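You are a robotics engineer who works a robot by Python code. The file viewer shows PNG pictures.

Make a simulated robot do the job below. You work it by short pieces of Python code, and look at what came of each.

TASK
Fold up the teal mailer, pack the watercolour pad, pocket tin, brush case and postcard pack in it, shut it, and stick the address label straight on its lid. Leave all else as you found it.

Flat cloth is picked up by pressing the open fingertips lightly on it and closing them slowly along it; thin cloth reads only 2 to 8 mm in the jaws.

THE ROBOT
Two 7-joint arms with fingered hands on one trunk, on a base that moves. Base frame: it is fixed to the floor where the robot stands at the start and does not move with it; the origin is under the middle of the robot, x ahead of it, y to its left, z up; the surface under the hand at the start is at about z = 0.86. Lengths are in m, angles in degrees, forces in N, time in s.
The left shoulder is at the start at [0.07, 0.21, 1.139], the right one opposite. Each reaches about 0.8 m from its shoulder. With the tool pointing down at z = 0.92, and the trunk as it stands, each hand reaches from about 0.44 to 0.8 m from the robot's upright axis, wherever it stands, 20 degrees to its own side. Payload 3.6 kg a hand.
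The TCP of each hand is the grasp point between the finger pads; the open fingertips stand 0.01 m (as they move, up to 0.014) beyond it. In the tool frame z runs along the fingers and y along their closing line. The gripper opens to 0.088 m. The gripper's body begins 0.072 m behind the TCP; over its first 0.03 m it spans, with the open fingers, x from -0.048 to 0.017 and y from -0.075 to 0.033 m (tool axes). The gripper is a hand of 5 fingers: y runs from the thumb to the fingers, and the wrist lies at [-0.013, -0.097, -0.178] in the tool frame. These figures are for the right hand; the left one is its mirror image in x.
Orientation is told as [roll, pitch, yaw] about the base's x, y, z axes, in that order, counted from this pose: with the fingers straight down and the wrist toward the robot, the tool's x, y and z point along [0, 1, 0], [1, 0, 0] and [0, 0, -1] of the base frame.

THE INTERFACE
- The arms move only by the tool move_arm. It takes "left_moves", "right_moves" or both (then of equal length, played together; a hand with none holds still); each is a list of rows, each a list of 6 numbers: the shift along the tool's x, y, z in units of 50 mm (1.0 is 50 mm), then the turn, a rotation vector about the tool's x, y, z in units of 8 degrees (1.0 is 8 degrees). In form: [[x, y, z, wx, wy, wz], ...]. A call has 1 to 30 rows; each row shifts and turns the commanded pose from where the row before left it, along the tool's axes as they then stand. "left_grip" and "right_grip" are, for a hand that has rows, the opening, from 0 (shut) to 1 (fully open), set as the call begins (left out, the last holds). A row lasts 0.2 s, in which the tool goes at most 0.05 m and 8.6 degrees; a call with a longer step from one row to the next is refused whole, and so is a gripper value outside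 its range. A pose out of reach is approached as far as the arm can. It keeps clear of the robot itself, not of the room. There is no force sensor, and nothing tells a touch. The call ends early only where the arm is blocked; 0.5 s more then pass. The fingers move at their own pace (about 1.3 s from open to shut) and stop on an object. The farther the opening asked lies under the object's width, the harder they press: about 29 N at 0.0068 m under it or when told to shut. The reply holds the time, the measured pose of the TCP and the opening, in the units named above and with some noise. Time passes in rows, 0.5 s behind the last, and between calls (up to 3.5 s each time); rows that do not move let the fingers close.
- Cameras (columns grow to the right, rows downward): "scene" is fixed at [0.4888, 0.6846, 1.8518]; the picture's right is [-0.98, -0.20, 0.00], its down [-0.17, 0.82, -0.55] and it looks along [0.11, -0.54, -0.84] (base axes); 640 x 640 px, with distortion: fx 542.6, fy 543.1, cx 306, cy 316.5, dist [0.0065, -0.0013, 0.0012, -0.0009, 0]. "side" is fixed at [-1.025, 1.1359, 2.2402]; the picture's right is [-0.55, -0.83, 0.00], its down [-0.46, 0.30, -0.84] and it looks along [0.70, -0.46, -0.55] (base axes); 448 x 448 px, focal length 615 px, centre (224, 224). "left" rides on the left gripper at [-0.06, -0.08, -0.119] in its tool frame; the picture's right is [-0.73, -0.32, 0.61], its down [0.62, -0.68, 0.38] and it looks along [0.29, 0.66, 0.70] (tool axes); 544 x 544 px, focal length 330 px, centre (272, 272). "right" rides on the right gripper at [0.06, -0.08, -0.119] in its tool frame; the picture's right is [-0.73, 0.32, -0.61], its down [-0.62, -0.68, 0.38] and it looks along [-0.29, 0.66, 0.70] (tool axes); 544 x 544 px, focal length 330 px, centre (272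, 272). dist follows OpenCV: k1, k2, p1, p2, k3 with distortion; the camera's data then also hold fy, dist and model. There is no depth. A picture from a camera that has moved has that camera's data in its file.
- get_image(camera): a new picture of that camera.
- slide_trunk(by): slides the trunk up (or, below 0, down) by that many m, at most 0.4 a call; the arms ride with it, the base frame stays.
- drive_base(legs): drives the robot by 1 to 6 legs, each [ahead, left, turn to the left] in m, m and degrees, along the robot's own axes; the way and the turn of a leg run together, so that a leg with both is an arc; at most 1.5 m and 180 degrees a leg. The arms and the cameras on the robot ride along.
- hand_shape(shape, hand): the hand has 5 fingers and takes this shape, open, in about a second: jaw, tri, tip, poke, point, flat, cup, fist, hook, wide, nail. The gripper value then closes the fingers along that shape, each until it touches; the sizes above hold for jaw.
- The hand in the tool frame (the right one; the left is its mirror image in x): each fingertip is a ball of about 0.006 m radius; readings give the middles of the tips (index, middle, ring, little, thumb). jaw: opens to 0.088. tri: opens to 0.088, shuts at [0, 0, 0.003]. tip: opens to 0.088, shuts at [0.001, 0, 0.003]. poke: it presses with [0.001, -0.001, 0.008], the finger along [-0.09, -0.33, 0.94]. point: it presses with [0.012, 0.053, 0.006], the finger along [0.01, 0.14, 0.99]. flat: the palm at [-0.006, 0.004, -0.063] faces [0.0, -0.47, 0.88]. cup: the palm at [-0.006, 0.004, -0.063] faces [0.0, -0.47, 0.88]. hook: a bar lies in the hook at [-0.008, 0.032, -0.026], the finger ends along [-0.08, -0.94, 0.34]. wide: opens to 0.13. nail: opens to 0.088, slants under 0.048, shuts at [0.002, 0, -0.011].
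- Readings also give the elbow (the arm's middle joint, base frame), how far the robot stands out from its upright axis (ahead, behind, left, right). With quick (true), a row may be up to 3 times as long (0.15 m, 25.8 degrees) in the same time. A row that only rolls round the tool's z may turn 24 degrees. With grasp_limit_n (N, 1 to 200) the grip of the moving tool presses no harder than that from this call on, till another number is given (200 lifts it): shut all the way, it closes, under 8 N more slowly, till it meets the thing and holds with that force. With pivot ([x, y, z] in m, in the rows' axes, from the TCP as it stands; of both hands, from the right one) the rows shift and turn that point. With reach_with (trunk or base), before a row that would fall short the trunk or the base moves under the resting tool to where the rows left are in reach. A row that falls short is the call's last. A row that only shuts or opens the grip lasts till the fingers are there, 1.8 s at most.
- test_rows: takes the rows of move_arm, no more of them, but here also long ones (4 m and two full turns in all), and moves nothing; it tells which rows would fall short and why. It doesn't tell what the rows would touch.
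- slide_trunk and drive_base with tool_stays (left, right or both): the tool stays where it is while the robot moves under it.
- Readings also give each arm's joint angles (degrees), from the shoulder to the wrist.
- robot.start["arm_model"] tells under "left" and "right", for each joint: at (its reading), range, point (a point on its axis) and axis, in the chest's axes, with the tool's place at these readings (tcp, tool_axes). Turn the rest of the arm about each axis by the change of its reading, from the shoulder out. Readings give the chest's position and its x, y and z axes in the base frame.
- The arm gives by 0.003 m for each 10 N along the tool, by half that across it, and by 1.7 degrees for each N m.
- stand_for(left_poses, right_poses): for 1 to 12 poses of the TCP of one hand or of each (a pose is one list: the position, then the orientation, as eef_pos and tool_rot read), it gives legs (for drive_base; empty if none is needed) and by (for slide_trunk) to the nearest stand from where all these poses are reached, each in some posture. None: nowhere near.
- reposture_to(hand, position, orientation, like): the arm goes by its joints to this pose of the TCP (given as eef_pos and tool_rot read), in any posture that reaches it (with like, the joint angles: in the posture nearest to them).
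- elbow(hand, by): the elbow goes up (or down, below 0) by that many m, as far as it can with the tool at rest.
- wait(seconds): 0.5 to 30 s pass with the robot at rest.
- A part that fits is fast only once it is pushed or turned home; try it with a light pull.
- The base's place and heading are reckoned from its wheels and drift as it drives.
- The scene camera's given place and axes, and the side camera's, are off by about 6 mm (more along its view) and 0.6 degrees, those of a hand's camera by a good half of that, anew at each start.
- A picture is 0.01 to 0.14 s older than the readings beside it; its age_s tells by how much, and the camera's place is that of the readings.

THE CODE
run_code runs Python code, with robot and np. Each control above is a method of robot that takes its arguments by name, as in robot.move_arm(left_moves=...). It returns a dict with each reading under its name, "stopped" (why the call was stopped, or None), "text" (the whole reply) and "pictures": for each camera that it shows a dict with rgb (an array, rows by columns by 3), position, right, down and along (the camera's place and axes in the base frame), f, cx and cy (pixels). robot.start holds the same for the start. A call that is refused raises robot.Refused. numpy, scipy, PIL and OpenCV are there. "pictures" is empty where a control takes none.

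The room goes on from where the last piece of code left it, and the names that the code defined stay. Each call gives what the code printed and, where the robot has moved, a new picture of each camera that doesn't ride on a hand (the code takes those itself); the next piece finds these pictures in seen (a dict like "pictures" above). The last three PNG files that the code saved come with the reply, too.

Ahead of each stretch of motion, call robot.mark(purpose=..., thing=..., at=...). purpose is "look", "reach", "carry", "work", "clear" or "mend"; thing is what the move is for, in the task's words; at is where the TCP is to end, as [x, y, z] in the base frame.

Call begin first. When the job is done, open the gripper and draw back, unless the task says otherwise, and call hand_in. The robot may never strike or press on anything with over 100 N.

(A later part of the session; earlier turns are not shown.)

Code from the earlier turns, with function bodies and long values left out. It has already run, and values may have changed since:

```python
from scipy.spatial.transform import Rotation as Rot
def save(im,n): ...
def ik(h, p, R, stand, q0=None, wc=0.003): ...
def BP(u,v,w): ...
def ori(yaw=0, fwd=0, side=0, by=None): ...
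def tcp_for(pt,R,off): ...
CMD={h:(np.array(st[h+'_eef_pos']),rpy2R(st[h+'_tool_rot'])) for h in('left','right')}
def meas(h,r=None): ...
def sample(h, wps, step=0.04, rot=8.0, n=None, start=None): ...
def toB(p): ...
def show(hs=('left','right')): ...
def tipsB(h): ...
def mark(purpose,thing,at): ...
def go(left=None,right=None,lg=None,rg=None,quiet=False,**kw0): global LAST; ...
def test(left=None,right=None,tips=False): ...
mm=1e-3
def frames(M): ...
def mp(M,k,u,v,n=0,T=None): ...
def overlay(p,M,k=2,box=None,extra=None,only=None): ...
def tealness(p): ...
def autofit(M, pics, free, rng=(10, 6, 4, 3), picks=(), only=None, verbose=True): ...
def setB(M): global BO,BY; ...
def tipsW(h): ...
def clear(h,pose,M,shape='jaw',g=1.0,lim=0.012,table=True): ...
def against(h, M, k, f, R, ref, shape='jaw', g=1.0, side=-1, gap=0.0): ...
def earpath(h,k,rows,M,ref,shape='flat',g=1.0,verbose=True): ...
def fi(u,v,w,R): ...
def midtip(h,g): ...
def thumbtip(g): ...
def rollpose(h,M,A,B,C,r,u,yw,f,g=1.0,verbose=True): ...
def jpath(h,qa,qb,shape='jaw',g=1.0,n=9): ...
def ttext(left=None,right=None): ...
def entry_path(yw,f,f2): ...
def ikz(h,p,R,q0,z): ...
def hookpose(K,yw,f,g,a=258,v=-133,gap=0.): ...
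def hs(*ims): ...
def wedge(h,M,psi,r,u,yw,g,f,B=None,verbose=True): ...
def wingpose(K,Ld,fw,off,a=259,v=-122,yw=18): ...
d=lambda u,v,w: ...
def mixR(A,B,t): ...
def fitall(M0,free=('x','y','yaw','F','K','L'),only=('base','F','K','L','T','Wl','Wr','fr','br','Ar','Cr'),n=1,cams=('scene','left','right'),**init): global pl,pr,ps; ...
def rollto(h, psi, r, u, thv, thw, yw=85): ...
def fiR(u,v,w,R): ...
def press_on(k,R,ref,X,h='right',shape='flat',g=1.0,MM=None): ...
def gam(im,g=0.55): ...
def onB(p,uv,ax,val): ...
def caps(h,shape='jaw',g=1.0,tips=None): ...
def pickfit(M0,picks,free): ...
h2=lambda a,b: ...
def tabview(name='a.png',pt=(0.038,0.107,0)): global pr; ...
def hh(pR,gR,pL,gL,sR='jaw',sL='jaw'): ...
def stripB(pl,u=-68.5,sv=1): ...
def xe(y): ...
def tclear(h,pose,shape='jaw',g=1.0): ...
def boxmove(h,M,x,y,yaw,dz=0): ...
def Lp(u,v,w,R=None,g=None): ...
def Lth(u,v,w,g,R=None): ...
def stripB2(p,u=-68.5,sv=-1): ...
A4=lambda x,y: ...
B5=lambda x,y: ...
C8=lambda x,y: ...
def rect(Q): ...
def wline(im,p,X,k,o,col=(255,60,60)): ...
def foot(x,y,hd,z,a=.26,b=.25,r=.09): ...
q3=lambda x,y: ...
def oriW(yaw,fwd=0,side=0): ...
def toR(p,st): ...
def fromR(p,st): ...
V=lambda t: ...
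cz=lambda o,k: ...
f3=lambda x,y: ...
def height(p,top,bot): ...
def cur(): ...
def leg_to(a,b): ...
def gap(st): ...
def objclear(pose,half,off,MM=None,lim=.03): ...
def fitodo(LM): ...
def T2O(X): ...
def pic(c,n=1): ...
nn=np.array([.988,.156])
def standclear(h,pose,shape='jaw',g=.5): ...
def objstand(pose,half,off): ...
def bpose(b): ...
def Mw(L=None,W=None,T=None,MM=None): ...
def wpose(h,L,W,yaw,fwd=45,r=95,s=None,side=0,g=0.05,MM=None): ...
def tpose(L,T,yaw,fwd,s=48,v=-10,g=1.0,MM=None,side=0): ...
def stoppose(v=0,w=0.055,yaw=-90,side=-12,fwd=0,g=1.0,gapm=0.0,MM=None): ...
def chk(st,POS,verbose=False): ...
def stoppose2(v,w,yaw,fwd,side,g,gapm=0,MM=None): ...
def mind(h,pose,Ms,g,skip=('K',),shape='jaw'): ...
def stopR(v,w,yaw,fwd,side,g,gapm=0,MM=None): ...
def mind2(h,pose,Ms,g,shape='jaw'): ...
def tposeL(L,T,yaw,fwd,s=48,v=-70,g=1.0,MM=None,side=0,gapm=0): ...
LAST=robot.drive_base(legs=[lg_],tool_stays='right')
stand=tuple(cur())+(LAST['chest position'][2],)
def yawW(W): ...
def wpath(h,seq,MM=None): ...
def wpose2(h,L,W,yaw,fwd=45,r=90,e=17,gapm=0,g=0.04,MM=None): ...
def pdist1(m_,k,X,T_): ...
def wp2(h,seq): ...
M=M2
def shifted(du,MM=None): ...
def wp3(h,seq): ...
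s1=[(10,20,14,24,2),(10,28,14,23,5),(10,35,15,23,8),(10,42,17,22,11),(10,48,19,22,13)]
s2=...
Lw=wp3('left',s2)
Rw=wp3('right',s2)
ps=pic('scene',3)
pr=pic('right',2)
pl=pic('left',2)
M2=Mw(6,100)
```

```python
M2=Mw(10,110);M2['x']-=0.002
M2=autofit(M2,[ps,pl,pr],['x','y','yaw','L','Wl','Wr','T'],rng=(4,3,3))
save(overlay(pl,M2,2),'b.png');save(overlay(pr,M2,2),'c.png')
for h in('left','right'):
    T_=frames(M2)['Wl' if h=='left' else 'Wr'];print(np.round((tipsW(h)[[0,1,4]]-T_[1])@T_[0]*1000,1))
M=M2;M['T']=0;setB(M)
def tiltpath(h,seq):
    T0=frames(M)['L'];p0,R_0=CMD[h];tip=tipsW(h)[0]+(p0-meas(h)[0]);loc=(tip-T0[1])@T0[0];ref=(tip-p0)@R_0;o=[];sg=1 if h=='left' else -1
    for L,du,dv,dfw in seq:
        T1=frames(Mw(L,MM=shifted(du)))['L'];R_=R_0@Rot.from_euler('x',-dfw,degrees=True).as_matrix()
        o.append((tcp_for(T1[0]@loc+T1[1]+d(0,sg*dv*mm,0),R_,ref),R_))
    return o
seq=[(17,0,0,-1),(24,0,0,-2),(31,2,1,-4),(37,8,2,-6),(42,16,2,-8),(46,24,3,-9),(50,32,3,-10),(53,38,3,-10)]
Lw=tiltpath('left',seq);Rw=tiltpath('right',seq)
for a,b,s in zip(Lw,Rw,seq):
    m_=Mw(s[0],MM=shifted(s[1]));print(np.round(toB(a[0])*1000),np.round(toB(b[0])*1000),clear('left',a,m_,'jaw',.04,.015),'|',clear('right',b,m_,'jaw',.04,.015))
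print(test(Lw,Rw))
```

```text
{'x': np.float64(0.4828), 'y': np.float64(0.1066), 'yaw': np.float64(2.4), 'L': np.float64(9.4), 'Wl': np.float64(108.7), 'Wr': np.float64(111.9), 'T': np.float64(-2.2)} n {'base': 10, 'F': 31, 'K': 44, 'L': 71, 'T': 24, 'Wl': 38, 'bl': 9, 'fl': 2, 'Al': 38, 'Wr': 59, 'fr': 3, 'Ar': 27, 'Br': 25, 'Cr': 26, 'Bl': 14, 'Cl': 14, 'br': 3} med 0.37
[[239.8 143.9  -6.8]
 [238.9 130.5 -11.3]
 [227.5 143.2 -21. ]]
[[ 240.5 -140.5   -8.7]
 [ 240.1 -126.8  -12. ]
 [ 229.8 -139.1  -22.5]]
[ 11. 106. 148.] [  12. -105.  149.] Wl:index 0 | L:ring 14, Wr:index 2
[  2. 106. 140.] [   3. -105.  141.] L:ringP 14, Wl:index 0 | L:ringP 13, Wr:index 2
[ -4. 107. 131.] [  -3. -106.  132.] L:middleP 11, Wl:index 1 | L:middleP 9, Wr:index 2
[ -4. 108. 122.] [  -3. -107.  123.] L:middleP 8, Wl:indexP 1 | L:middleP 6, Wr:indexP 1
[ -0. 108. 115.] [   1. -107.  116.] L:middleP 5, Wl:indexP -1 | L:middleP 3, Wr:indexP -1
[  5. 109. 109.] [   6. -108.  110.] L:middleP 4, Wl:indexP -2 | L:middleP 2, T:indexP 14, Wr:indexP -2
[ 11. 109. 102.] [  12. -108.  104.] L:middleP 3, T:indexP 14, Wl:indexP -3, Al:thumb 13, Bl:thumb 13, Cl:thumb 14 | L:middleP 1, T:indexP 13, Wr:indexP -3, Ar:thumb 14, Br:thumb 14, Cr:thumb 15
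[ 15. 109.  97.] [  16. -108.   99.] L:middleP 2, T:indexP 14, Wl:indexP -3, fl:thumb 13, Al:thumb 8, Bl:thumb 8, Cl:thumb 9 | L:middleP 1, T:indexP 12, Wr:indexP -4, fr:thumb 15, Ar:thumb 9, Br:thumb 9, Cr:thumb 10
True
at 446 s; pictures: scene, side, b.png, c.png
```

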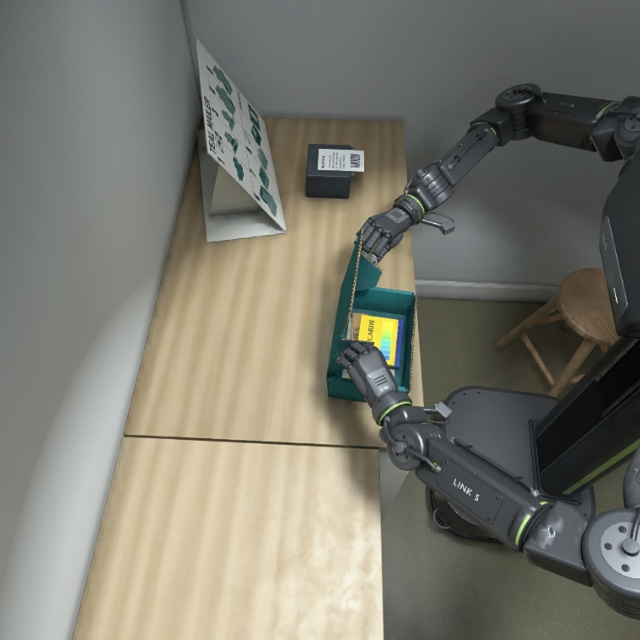

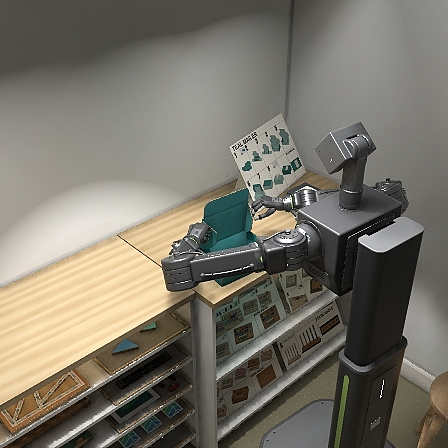

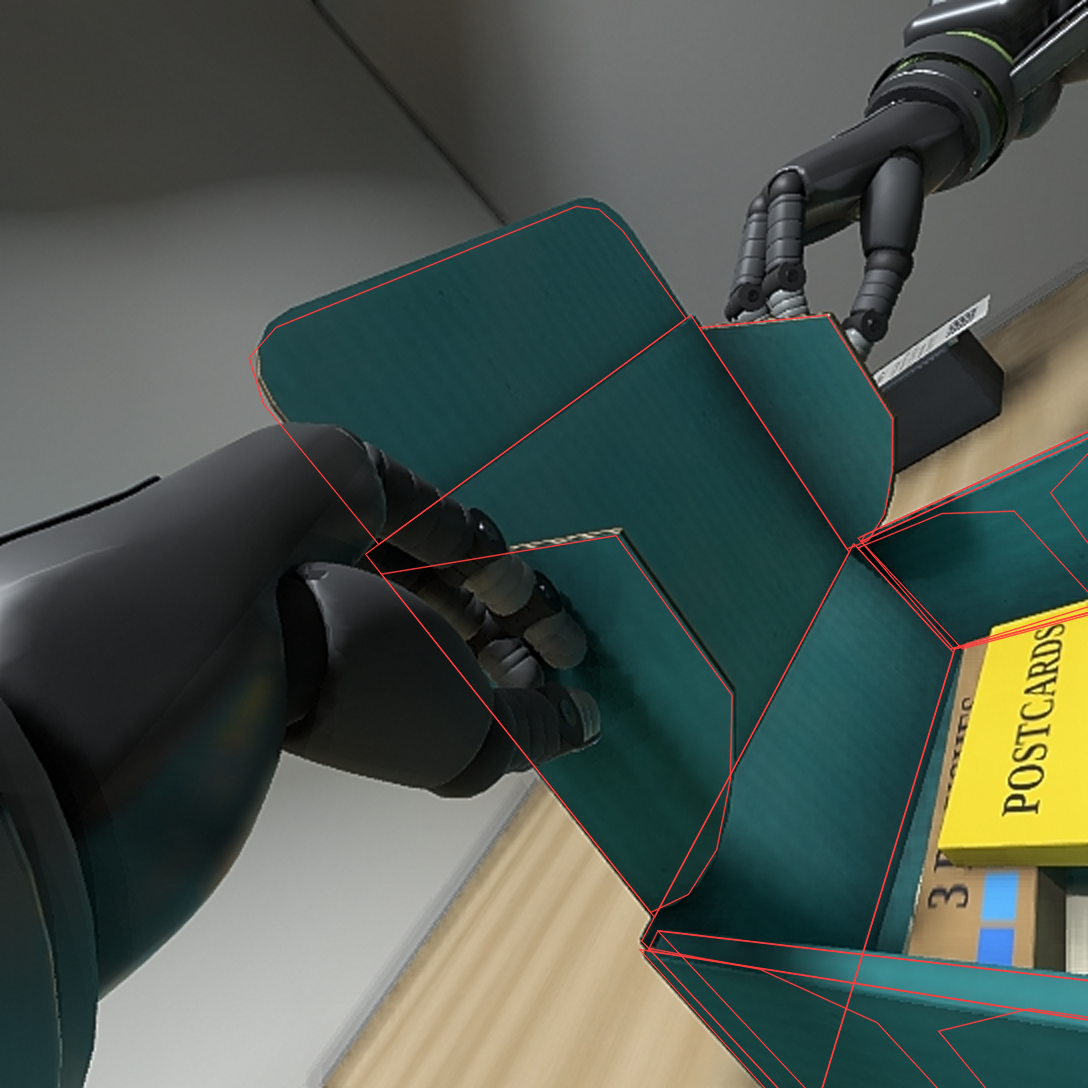

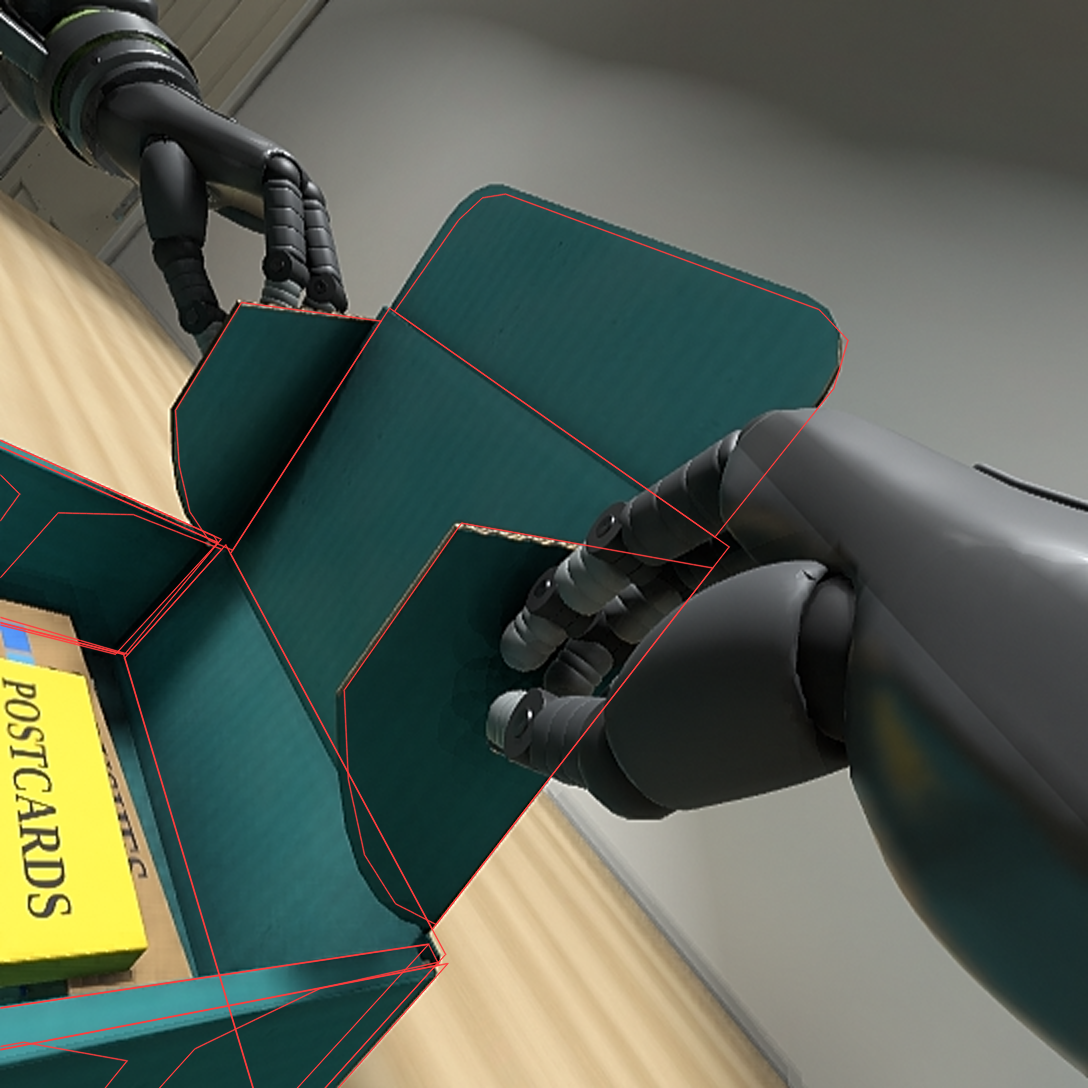

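```python
for dvm,dfm in [(7,0),(7,4),(7,-4),(5,2)]:
    seq=[(L,du,dvm*f,dfm*f) for L,du,f in [(17,0,.15),(24,0,.35),(31,2,.55),(37,8,.75),(42,16,.9),(46,24,1),(50,32,1),(53,38,1)]]
    Lw=tiltpath('left',seq);Rw=tiltpath('right',seq);print(dvm,dfm)
    for a,b,s in list(zip(Lw,Rw,seq))[3::4]:
        m_=Mw(s[0],110-s[2]*1.45,MM=shifted(s[1]));print('  ',clear('left',a,m_,'jaw',.04,.015),'|',clear('right',b,m_,'jaw',.04,.015))
```

```text
7 0
   L:middleP 14, Wl:index 1 | L:middleP 12, Wr:index 0
   L:indexP 12, Wl:index 1, fl:thumb 12, Al:thumb 6, Bl:thumb 6, Cl:thumb 8 | L:indexP 10, Wr:index 0, fr:thumb 14, Ar:thumb 7, Br:thumb 7, Cr:thumb 9
7 4
   Wl:index 1 | L:middleP 14, Wr:index 0
   L:indexP 14, Wl:index 1, fl:thumb 11, Al:thumb 5, Bl:thumb 5, Cl:thumb 7 | L:indexP 12, Wr:index 0, fr:thumb 13, Ar:thumb 6, Br:thumb 6, Cr:thumb 8
7 -4
   L:middleP 12, Wl:index 1 | L:middleP 10, Wr:index 0
   L:middleP 9, Wl:index 1, fl:thumb 13, Al:thumb 7, Bl:thumb 7, Cl:thumb 9 | L:indexP 8, Wr:index 0, fr:thumb 14, Ar:thumb 8, Br:thumb 8, Cr:thumb 10
5 2
   L:middleP 14, Wl:index 1 | L:middleP 12, Wr:index 0
   L:middleP 11, Wl:index 1, fl:thumb 11, Al:thumb 5, Bl:thumb 5, Cl:thumb 7 | L:middleP 10, Wr:index 0, fr:thumb 13, Ar:thumb 7, Br:thumb 7, Cr:thumb 8
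at 446 s; pictures: none, as the robot has not moved
```

```python
seq=[(L,du,6*f,0) for L,du,f in [(17,0,.1),(24,0,.3),(31,1,.5),(37,5,.7),(42,13,.9),(46,22,1),(49,30,1),(51,38,1)]]
Lw=tiltpath('left',seq);Rw=tiltpath('right',seq)
mark('work','mailer lid',Rw[-1][0])
if test(Lw,Rw): go(Lw,Rw)
ps=pic('scene',3);pr=pic('right',2);pl=pic('left',2);M2=Mw(51,101,MM=shifted(38))
save(overlay(ps,M2,5,(290,190,450,440)),'a.png');save(overlay(pl,M2,2),'b.png');save(overlay(pr,M2,2),'c.png')
```

```text
left B [ 16.1 111.3 100.6] err mm [-0.4 -0.3  1.5] deg [0.  0.  0.1] w 0.0016 q [70, 64, -105, 98, 38, 28, 31]
right B [  16.8 -112.2  100.6] err mm [-0.8 -1.2  0.1] deg [ 0.   0.1 -0.1] w 0.0047 q [41, 51, -68, 107, 23, 1, 33]
t 448.2 chest [-0.0122, 0.0126, 1.2401] stopped None
at 448 s; pictures: scene, side, a.png, b.png, c.png
```

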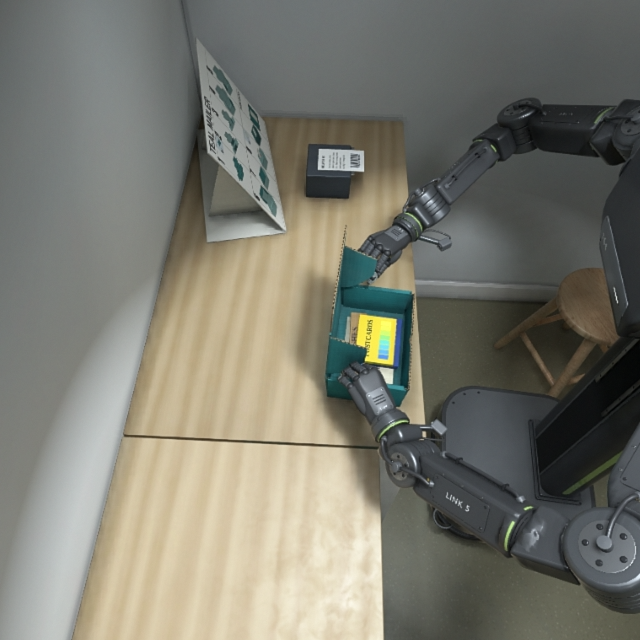

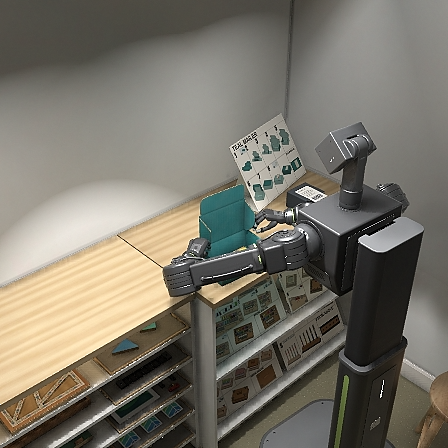

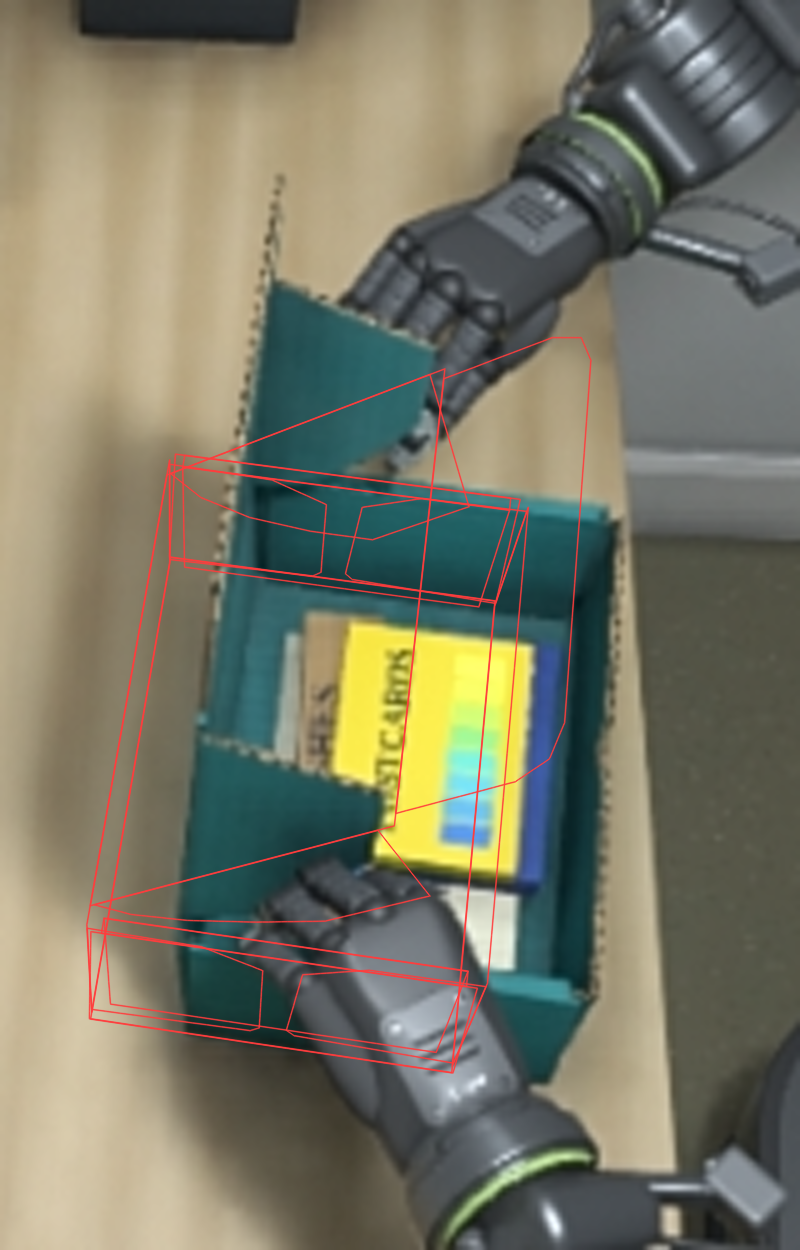

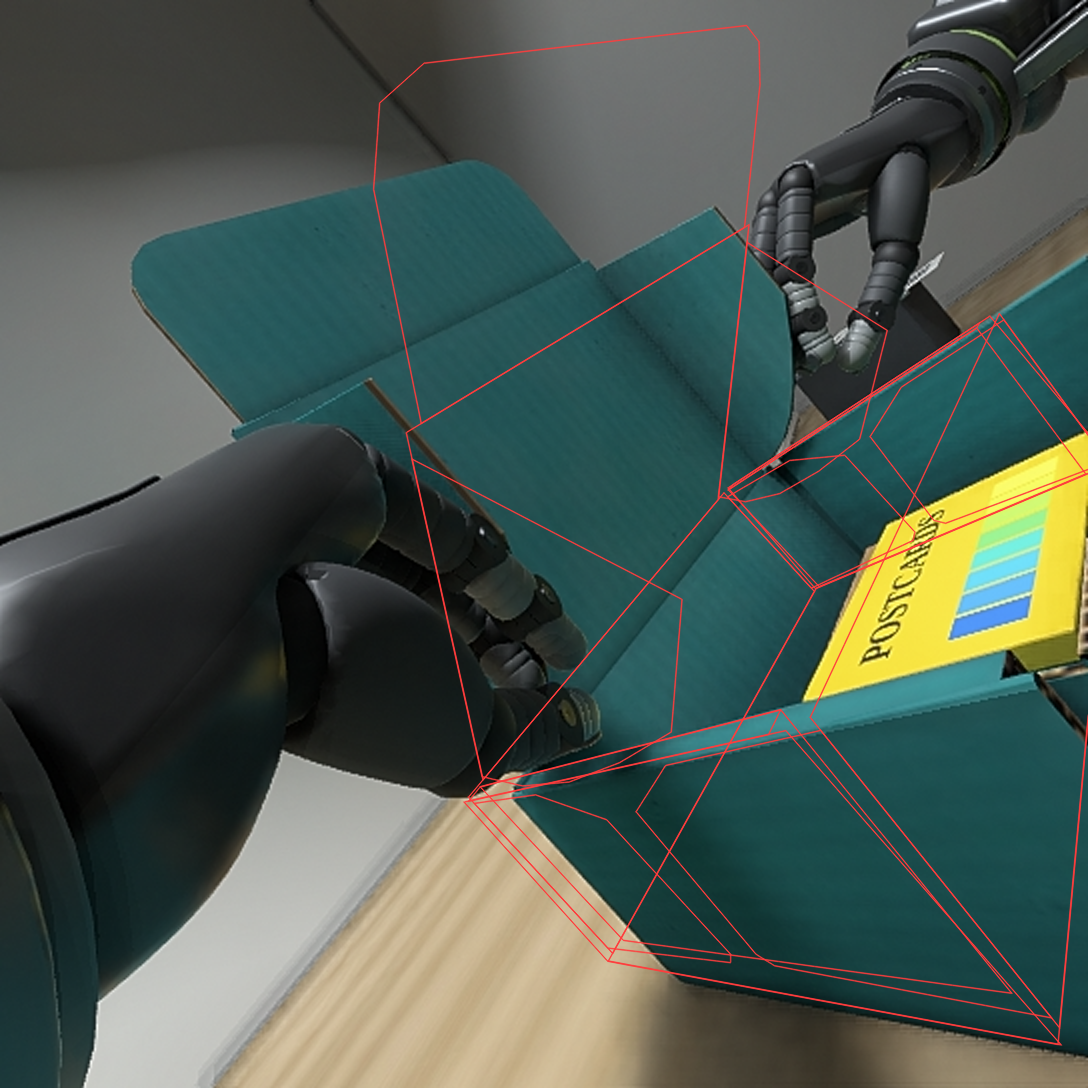

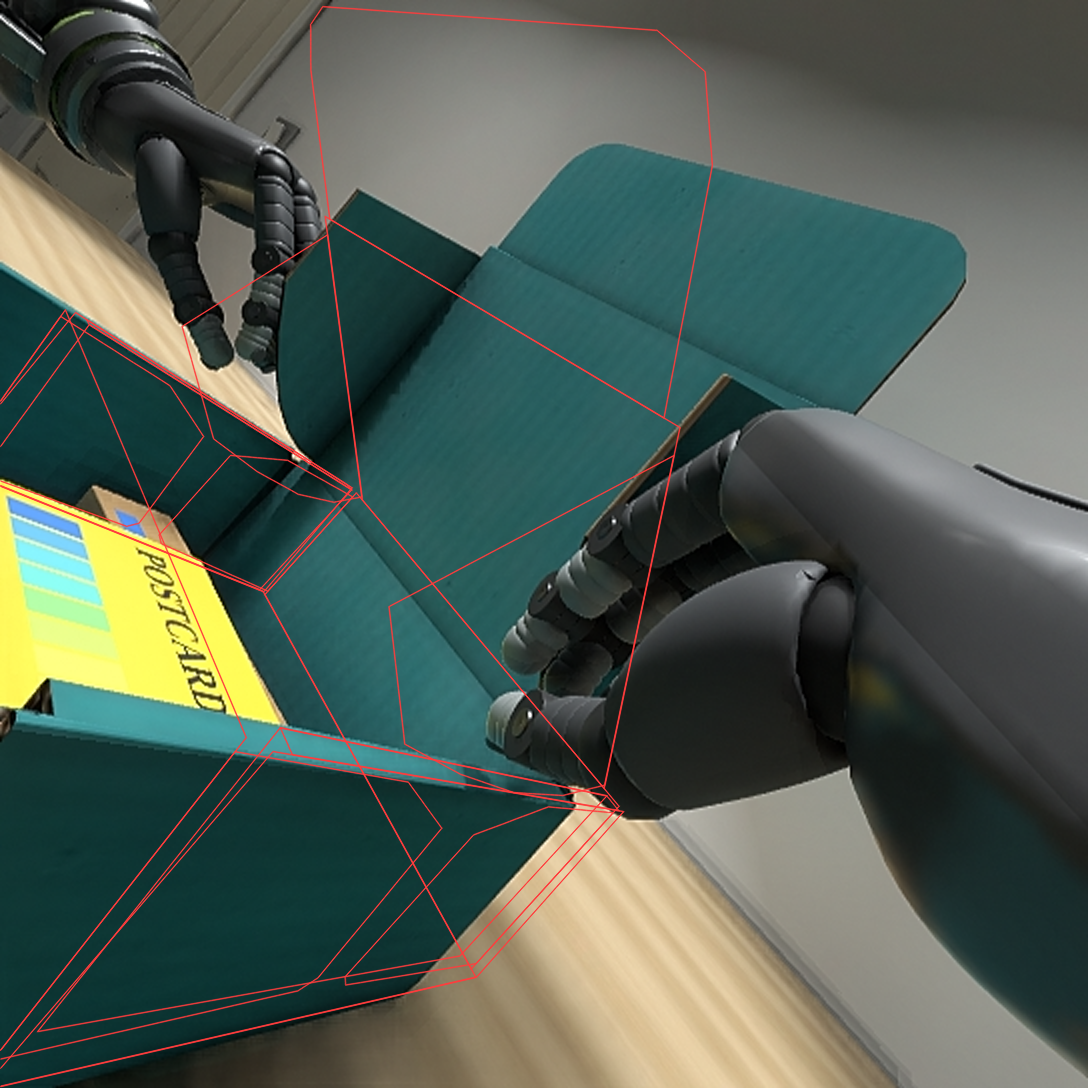

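```python
picks=[(pl,'L',(287,102.5),h2(233,432)),(pl,'L',(287,-102.5),h2(588,262)),(pl,'Wl',(256,168.5),h2(370,381)),(pl,'Wr',(256,-168.5),h2(716,208)),(pl,'Wr',(208,-168.5),h2(787,293)),
(pr,'L',(287,102.5),h2(492,247)),(pr,'Wr',(256,-168.5),h2(727,376)),(pr,'Wl',(256,168.5),h2(358,190)),(pr,'Wl',(208,168.5),h2(290,272)),(pr,'base',(72,-113),h2(408,993)),(pl,'base',(72,113),h2(682,980)),
(ps,'base',(-72,113),cz((290,190),5)(548,1082)),(ps,'F',(-147,-110.5),cz((290,190),5)(620,522)),(ps,'Wl',(256,168.5),cz((290,190),5)(385,790)),(ps,'Wr',(256,-168.5),cz((290,190),5)(438,348))]
M2=pickfit(Mw(1,90),picks,['x','y','yaw','L','Wl','Wr'])
M2=autofit(M2,[ps,pl,pr],['x','y','yaw','L','Wl','Wr','T'],rng=(4,3,3))
save(overlay(ps,M2,5,(290,190,450,440)),'a.png');save(overlay(pl,M2,2),'b.png');save(overlay(pr,M2,2),'c.png')
for h in('left','right'):
    T_=frames(M2)['Wl' if h=='left' else 'Wr'];print(np.round((tipsW(h)-T_[1])@T_[0]*1000,1));print(clear(h,meas(h),M2,'jaw',0.04,.02))
```

```text
{'x': 0.4848, 'y': 0.106, 'yaw': 3.1495, 'L': 2.1916, 'Wl': 92.9096, 'Wr': 92.9178} [-1.5 -1.3 -1.8 -1.6 -1.8 -3.1 -1.9 -2.3 -0.9 -1.4  0.2  0.1  0.3 -0.7
  0.5 -0.1 -3.1  4.5  0.  -1.7 -2.7 -3.7 -0.2 -0.1 -1.7 -1.5  1.8  0.
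 -0.2 -0.7]
{'x': np.float64(0.4852), 'y': np.float64(0.1072), 'yaw': np.float64(2.5), 'L': np.float64(2.3), 'Wl': np.float64(92.3), 'Wr': np.float64(89.9), 'T': np.float64(7.5)} n {'base': 36, 'F': 39, 'K': 42, 'L': 44, 'T': 32, 'Wl': 44, 'bl': 16, 'fl': 9, 'Al': 75, 'Wr': 10, 'fr': 11, 'Ar': 37, 'Br': 26, 'Cr': 27, 'Bl': 23, 'Cl': 30, 'br': 4} med 0.58
[[176.7 161.9  -0.2]
 [176.1 150.8  -9.4]
 [179.3 140.  -18.5]
 [187.8 132.  -30.3]
 [164.7 165.1 -14.6]]
Wl:index 0, Al:thumb 10, Bl:thumb 10, Cl:thumb 12
[[ 176.  -162.4   -1.4]
 [ 177.1 -151.1   -9.3]
 [ 180.3 -140.2  -17. ]
 [ 188.3 -133.5  -30.3]
 [ 165.7 -165.1  -14.2]]
Wr:index -1, Ar:thumb 11, Br:thumb 11, Cr:thumb 12
at 448 s; pictures: a.png, b.png, c.png
```

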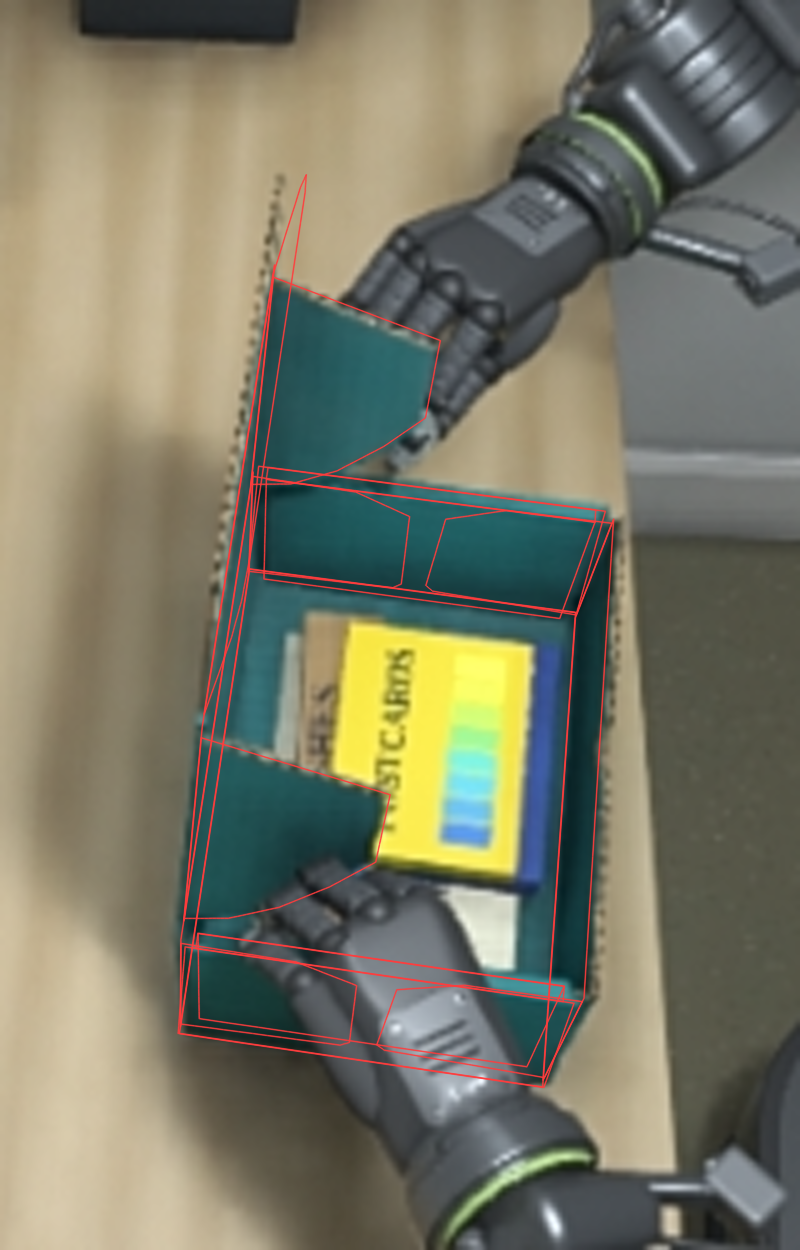

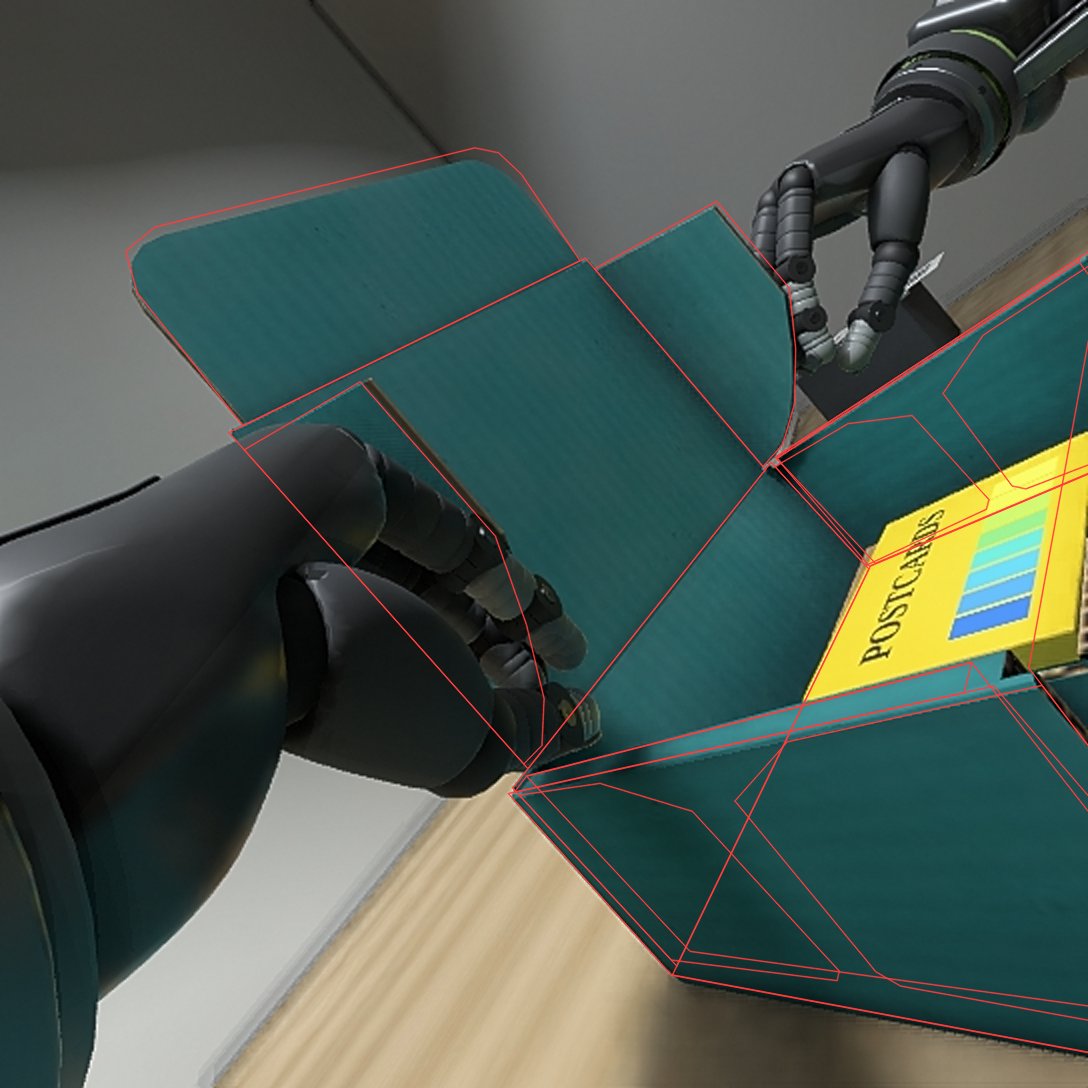

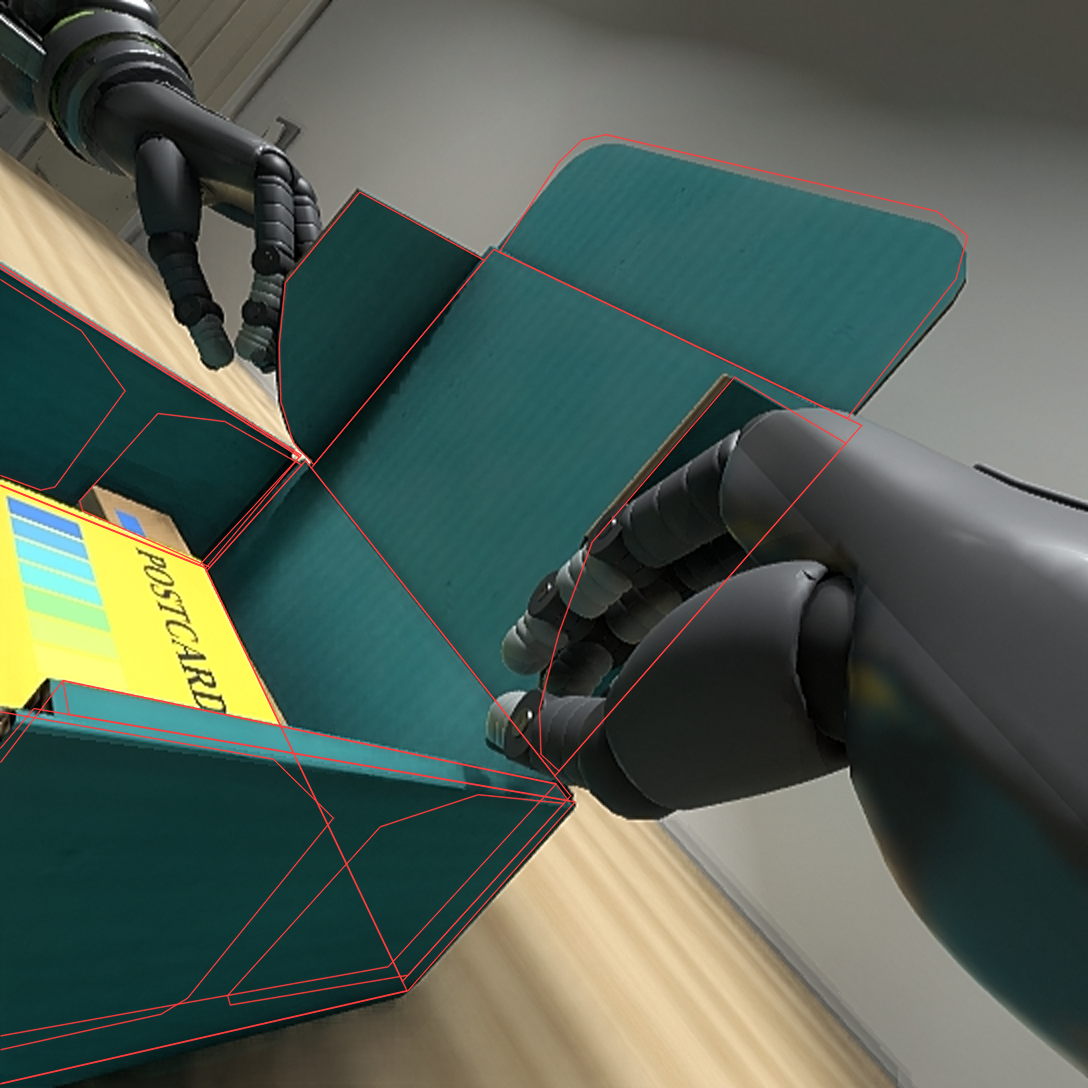

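```python
M=M2;M['T']=0;setB(M)
def rollv(a): return Rot.from_rotvec(d(0,-1,0)*np.radians(a)).as_matrix()   # about the hinge, the way the lid shuts
def plate(h,L,W,yaw=85,fwd=44,roll=0,r=92,s=24,gapm=0,MM=None,both=False):
    sg=1 if h=='left' else -1;k='Wl' if h=='left' else 'Wr';m_=Mw(L,W,MM=MM);T_=frames(m_)
    R=rollv(roll)@ori(-sg*yaw,fwd,0);X0=mp(m_,'L',147+r,sg*102.5,s,T=T_);out=d(0,sg,0)
    p=tcp_for(X0,R,np.array([-sg*.005,.008,.003]));N,X,rr=caps(h,'jaw',0.04)
    for t in np.arange(0.07,-0.02,-0.0004):
        W_=X@R.T+p+out*t;D=pdist1(m_,k,W_,T_)-rr
        if both: D=np.minimum(D,pdist1(m_,'L',W_,T_)-rr)
        if D.min()<=gapm: break
    return (p+out*t,R)
def fing(h,pose,m_,k):
    N,X,rr=caps(h,'jaw',0.04);D=pdist1(m_,k,X@pose[1].T+pose[0],frames(m_))-rr;return {str(n):round(float(D[N==n].min()*1000),1) for n in dict.fromkeys(N) if D[N==n].min()<0.008}
for yaw in(78,85):
  for L,roll in[(10,-8),(30,5),(50,18)]:
    o=[]
    for h in('left','right'):
        p_=plate(h,L,97,yaw,44,roll,MM=shifted(0 if L<40 else 30));r1=ik(h,p_[0],p_[1],stand,LAST[h+'_joint angles']);o+=[round(r1[1]*1000),round(r1[2]),np.round(r1[0]).tolist()]
    m_=Mw(L,97,MM=shifted(0 if L<40 else 30));print(yaw,L,np.round(toB(p_[0])*1000),o,fing('right',p_,m_,'Wr'),fing('right',p_,m_,'L'),fing('right',p_,m_,'T'))
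```

```text
78 10 [  41. -115.  158.] [0, 22, [68.0, 53.0, -84.0, 72.0, -13.0, 59.0, 87.0], 0, 44, [64.0, 45.0, -79.0, 85.0, -23.0, 37.0, 97.0]] {'indexP': 7.7, 'index': -0.1, 'middle': 1.2, 'ring': 5.1} {'middle': 5.5, 'ring': 5.1} {}
78 30 [  14. -115.  141.] [0, 27, [58.0, 59.0, -76.0, 82.0, -13.0, 54.0, 72.0], 0, 49, [53.0, 48.0, -70.0, 94.0, -28.0, 32.0, 84.0]] {'indexP': 7.2, 'index': -0.1, 'middle': 1.2, 'ring': 4.9} {'middle': 5.1, 'ring': 4.9} {}
78 50 [  24. -115.  115.] [0, 26, [53.0, 56.0, -74.0, 78.0, -10.0, 55.0, 53.0], 0, 46, [44.0, 45.0, -62.0, 91.0, -30.0, 35.0, 68.0]] {'indexP': 6.7, 'index': -0.1, 'middle': 1.3, 'ring': 4.8} {'middle': 4.7, 'ring': 4.8} {}
85 10 [  42. -115.  158.] [0, 11, [73.0, 48.0, -91.0, 63.0, -8.0, 70.0, 83.0], 0, 33, [66.0, 41.0, -81.0, 77.0, -20.0, 48.0, 93.0]] {'index': 0.3, 'middleP': 7.1, 'middle': -0.2, 'ring': 2.4} {'middleP': 7.1, 'middle': 4.1, 'ring': 2.4} {}
85 30 [  15. -115.  141.] [0, 18, [66.0, 55.0, -85.0, 75.0, -10.0, 63.0, 69.0], 0, 39, [57.0, 46.0, -73.0, 88.0, -26.0, 42.0, 82.0]] {'indexP': 7.7, 'index': 0.3, 'middleP': 7.4, 'middle': -0.1, 'ring': 2.2} {'middleP': 7.4, 'middle': 3.7, 'ring': 2.2} {}
85 50 [  25. -115.  116.] [0, 18, [61.0, 53.0, -83.0, 72.0, -9.0, 63.0, 53.0], 0, 39, [51.0, 44.0, -69.0, 85.0, -27.0, 42.0, 66.0]] {'indexP': 6.8, 'index': -0.1, 'middleP': 7.9, 'middle': -0.4, 'ring': 1.5} {'indexP': 7.8, 'middleP': 7.9, 'middle': 2.9, 'ring': 1.5} {}
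at 448 s; pictures: none, as the robot has not moved
```

```python
P_={}
for h in('left','right'):
    sg=1 if h=='left' else -1;p0,R_0=CMD[h]
    hv=plate(h,10,55,83,44,-8,gapm=0.005)
    P_[h]=sample(h,[(p0+d(0,sg*0.036,0.002),ori(-sg*60,45),0.016),(BP(0.025,sg*0.152,0.135),rollv(-4)@ori(-sg*73,44),0.03),hv])
    print(h,np.round(toB(hv[0])*1000))
for b in P_['right']: print(np.round(toB(b[0])*1000),clear('right',b,Mw(10,55),'jaw',.04,.012),'|',clear('right',b,Mw(18,60),'jaw',.04,.012))
if test(P_['left'],P_['right']):
    mark('mend','mailer lid wings',P_['right'][-1][0])
    go(P_['left'],P_['right'])
ps=pic('scene',3);pr=pic('right',2);pl=pic('left',2);M2=Mw(10,55)
save(overlay(ps,M2,5,(290,190,450,440)),'a.png');save(overlay(pl,M2,2),'b.png');save(overlay(pr,M2,2),'c.png')
```

```text
left [ 41. 142. 158.]
right [  41. -142.  158.]
[  15. -126.  101.] Wr:middle -8 | Wr:indexP -9
[  15. -140.  102.] Wr:indexP -7 | Wr:index -7
[  17. -149.  110.] Wr:index -4 | Wr:index 2
[  23. -151.  127.] Wr:index -1 | Wr:index 9
[  31. -149.  143.] Wr:index 3 | 
[  41. -142.  158.] Wr:index 5 | 
left B [ 40.8 141.4 157.5] err mm [-0.5 -0.6 -0.3] deg [0.  0.  0.1] w 0.0025 q [88, 49, -120, 65, 12, 70, 71]
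right B [  41.7 -143.3  160.4] err mm [ 0.4 -1.2  2.6] deg [-0.2 -0.1 -0.3] w 0.0038 q [85, 46, -111, 81, 10, 46, 73]
t 450.1 chest [-0.0108, 0.012, 1.2402] stopped None
at 450 s; pictures: scene, side, a.png, b.png, c.png
```

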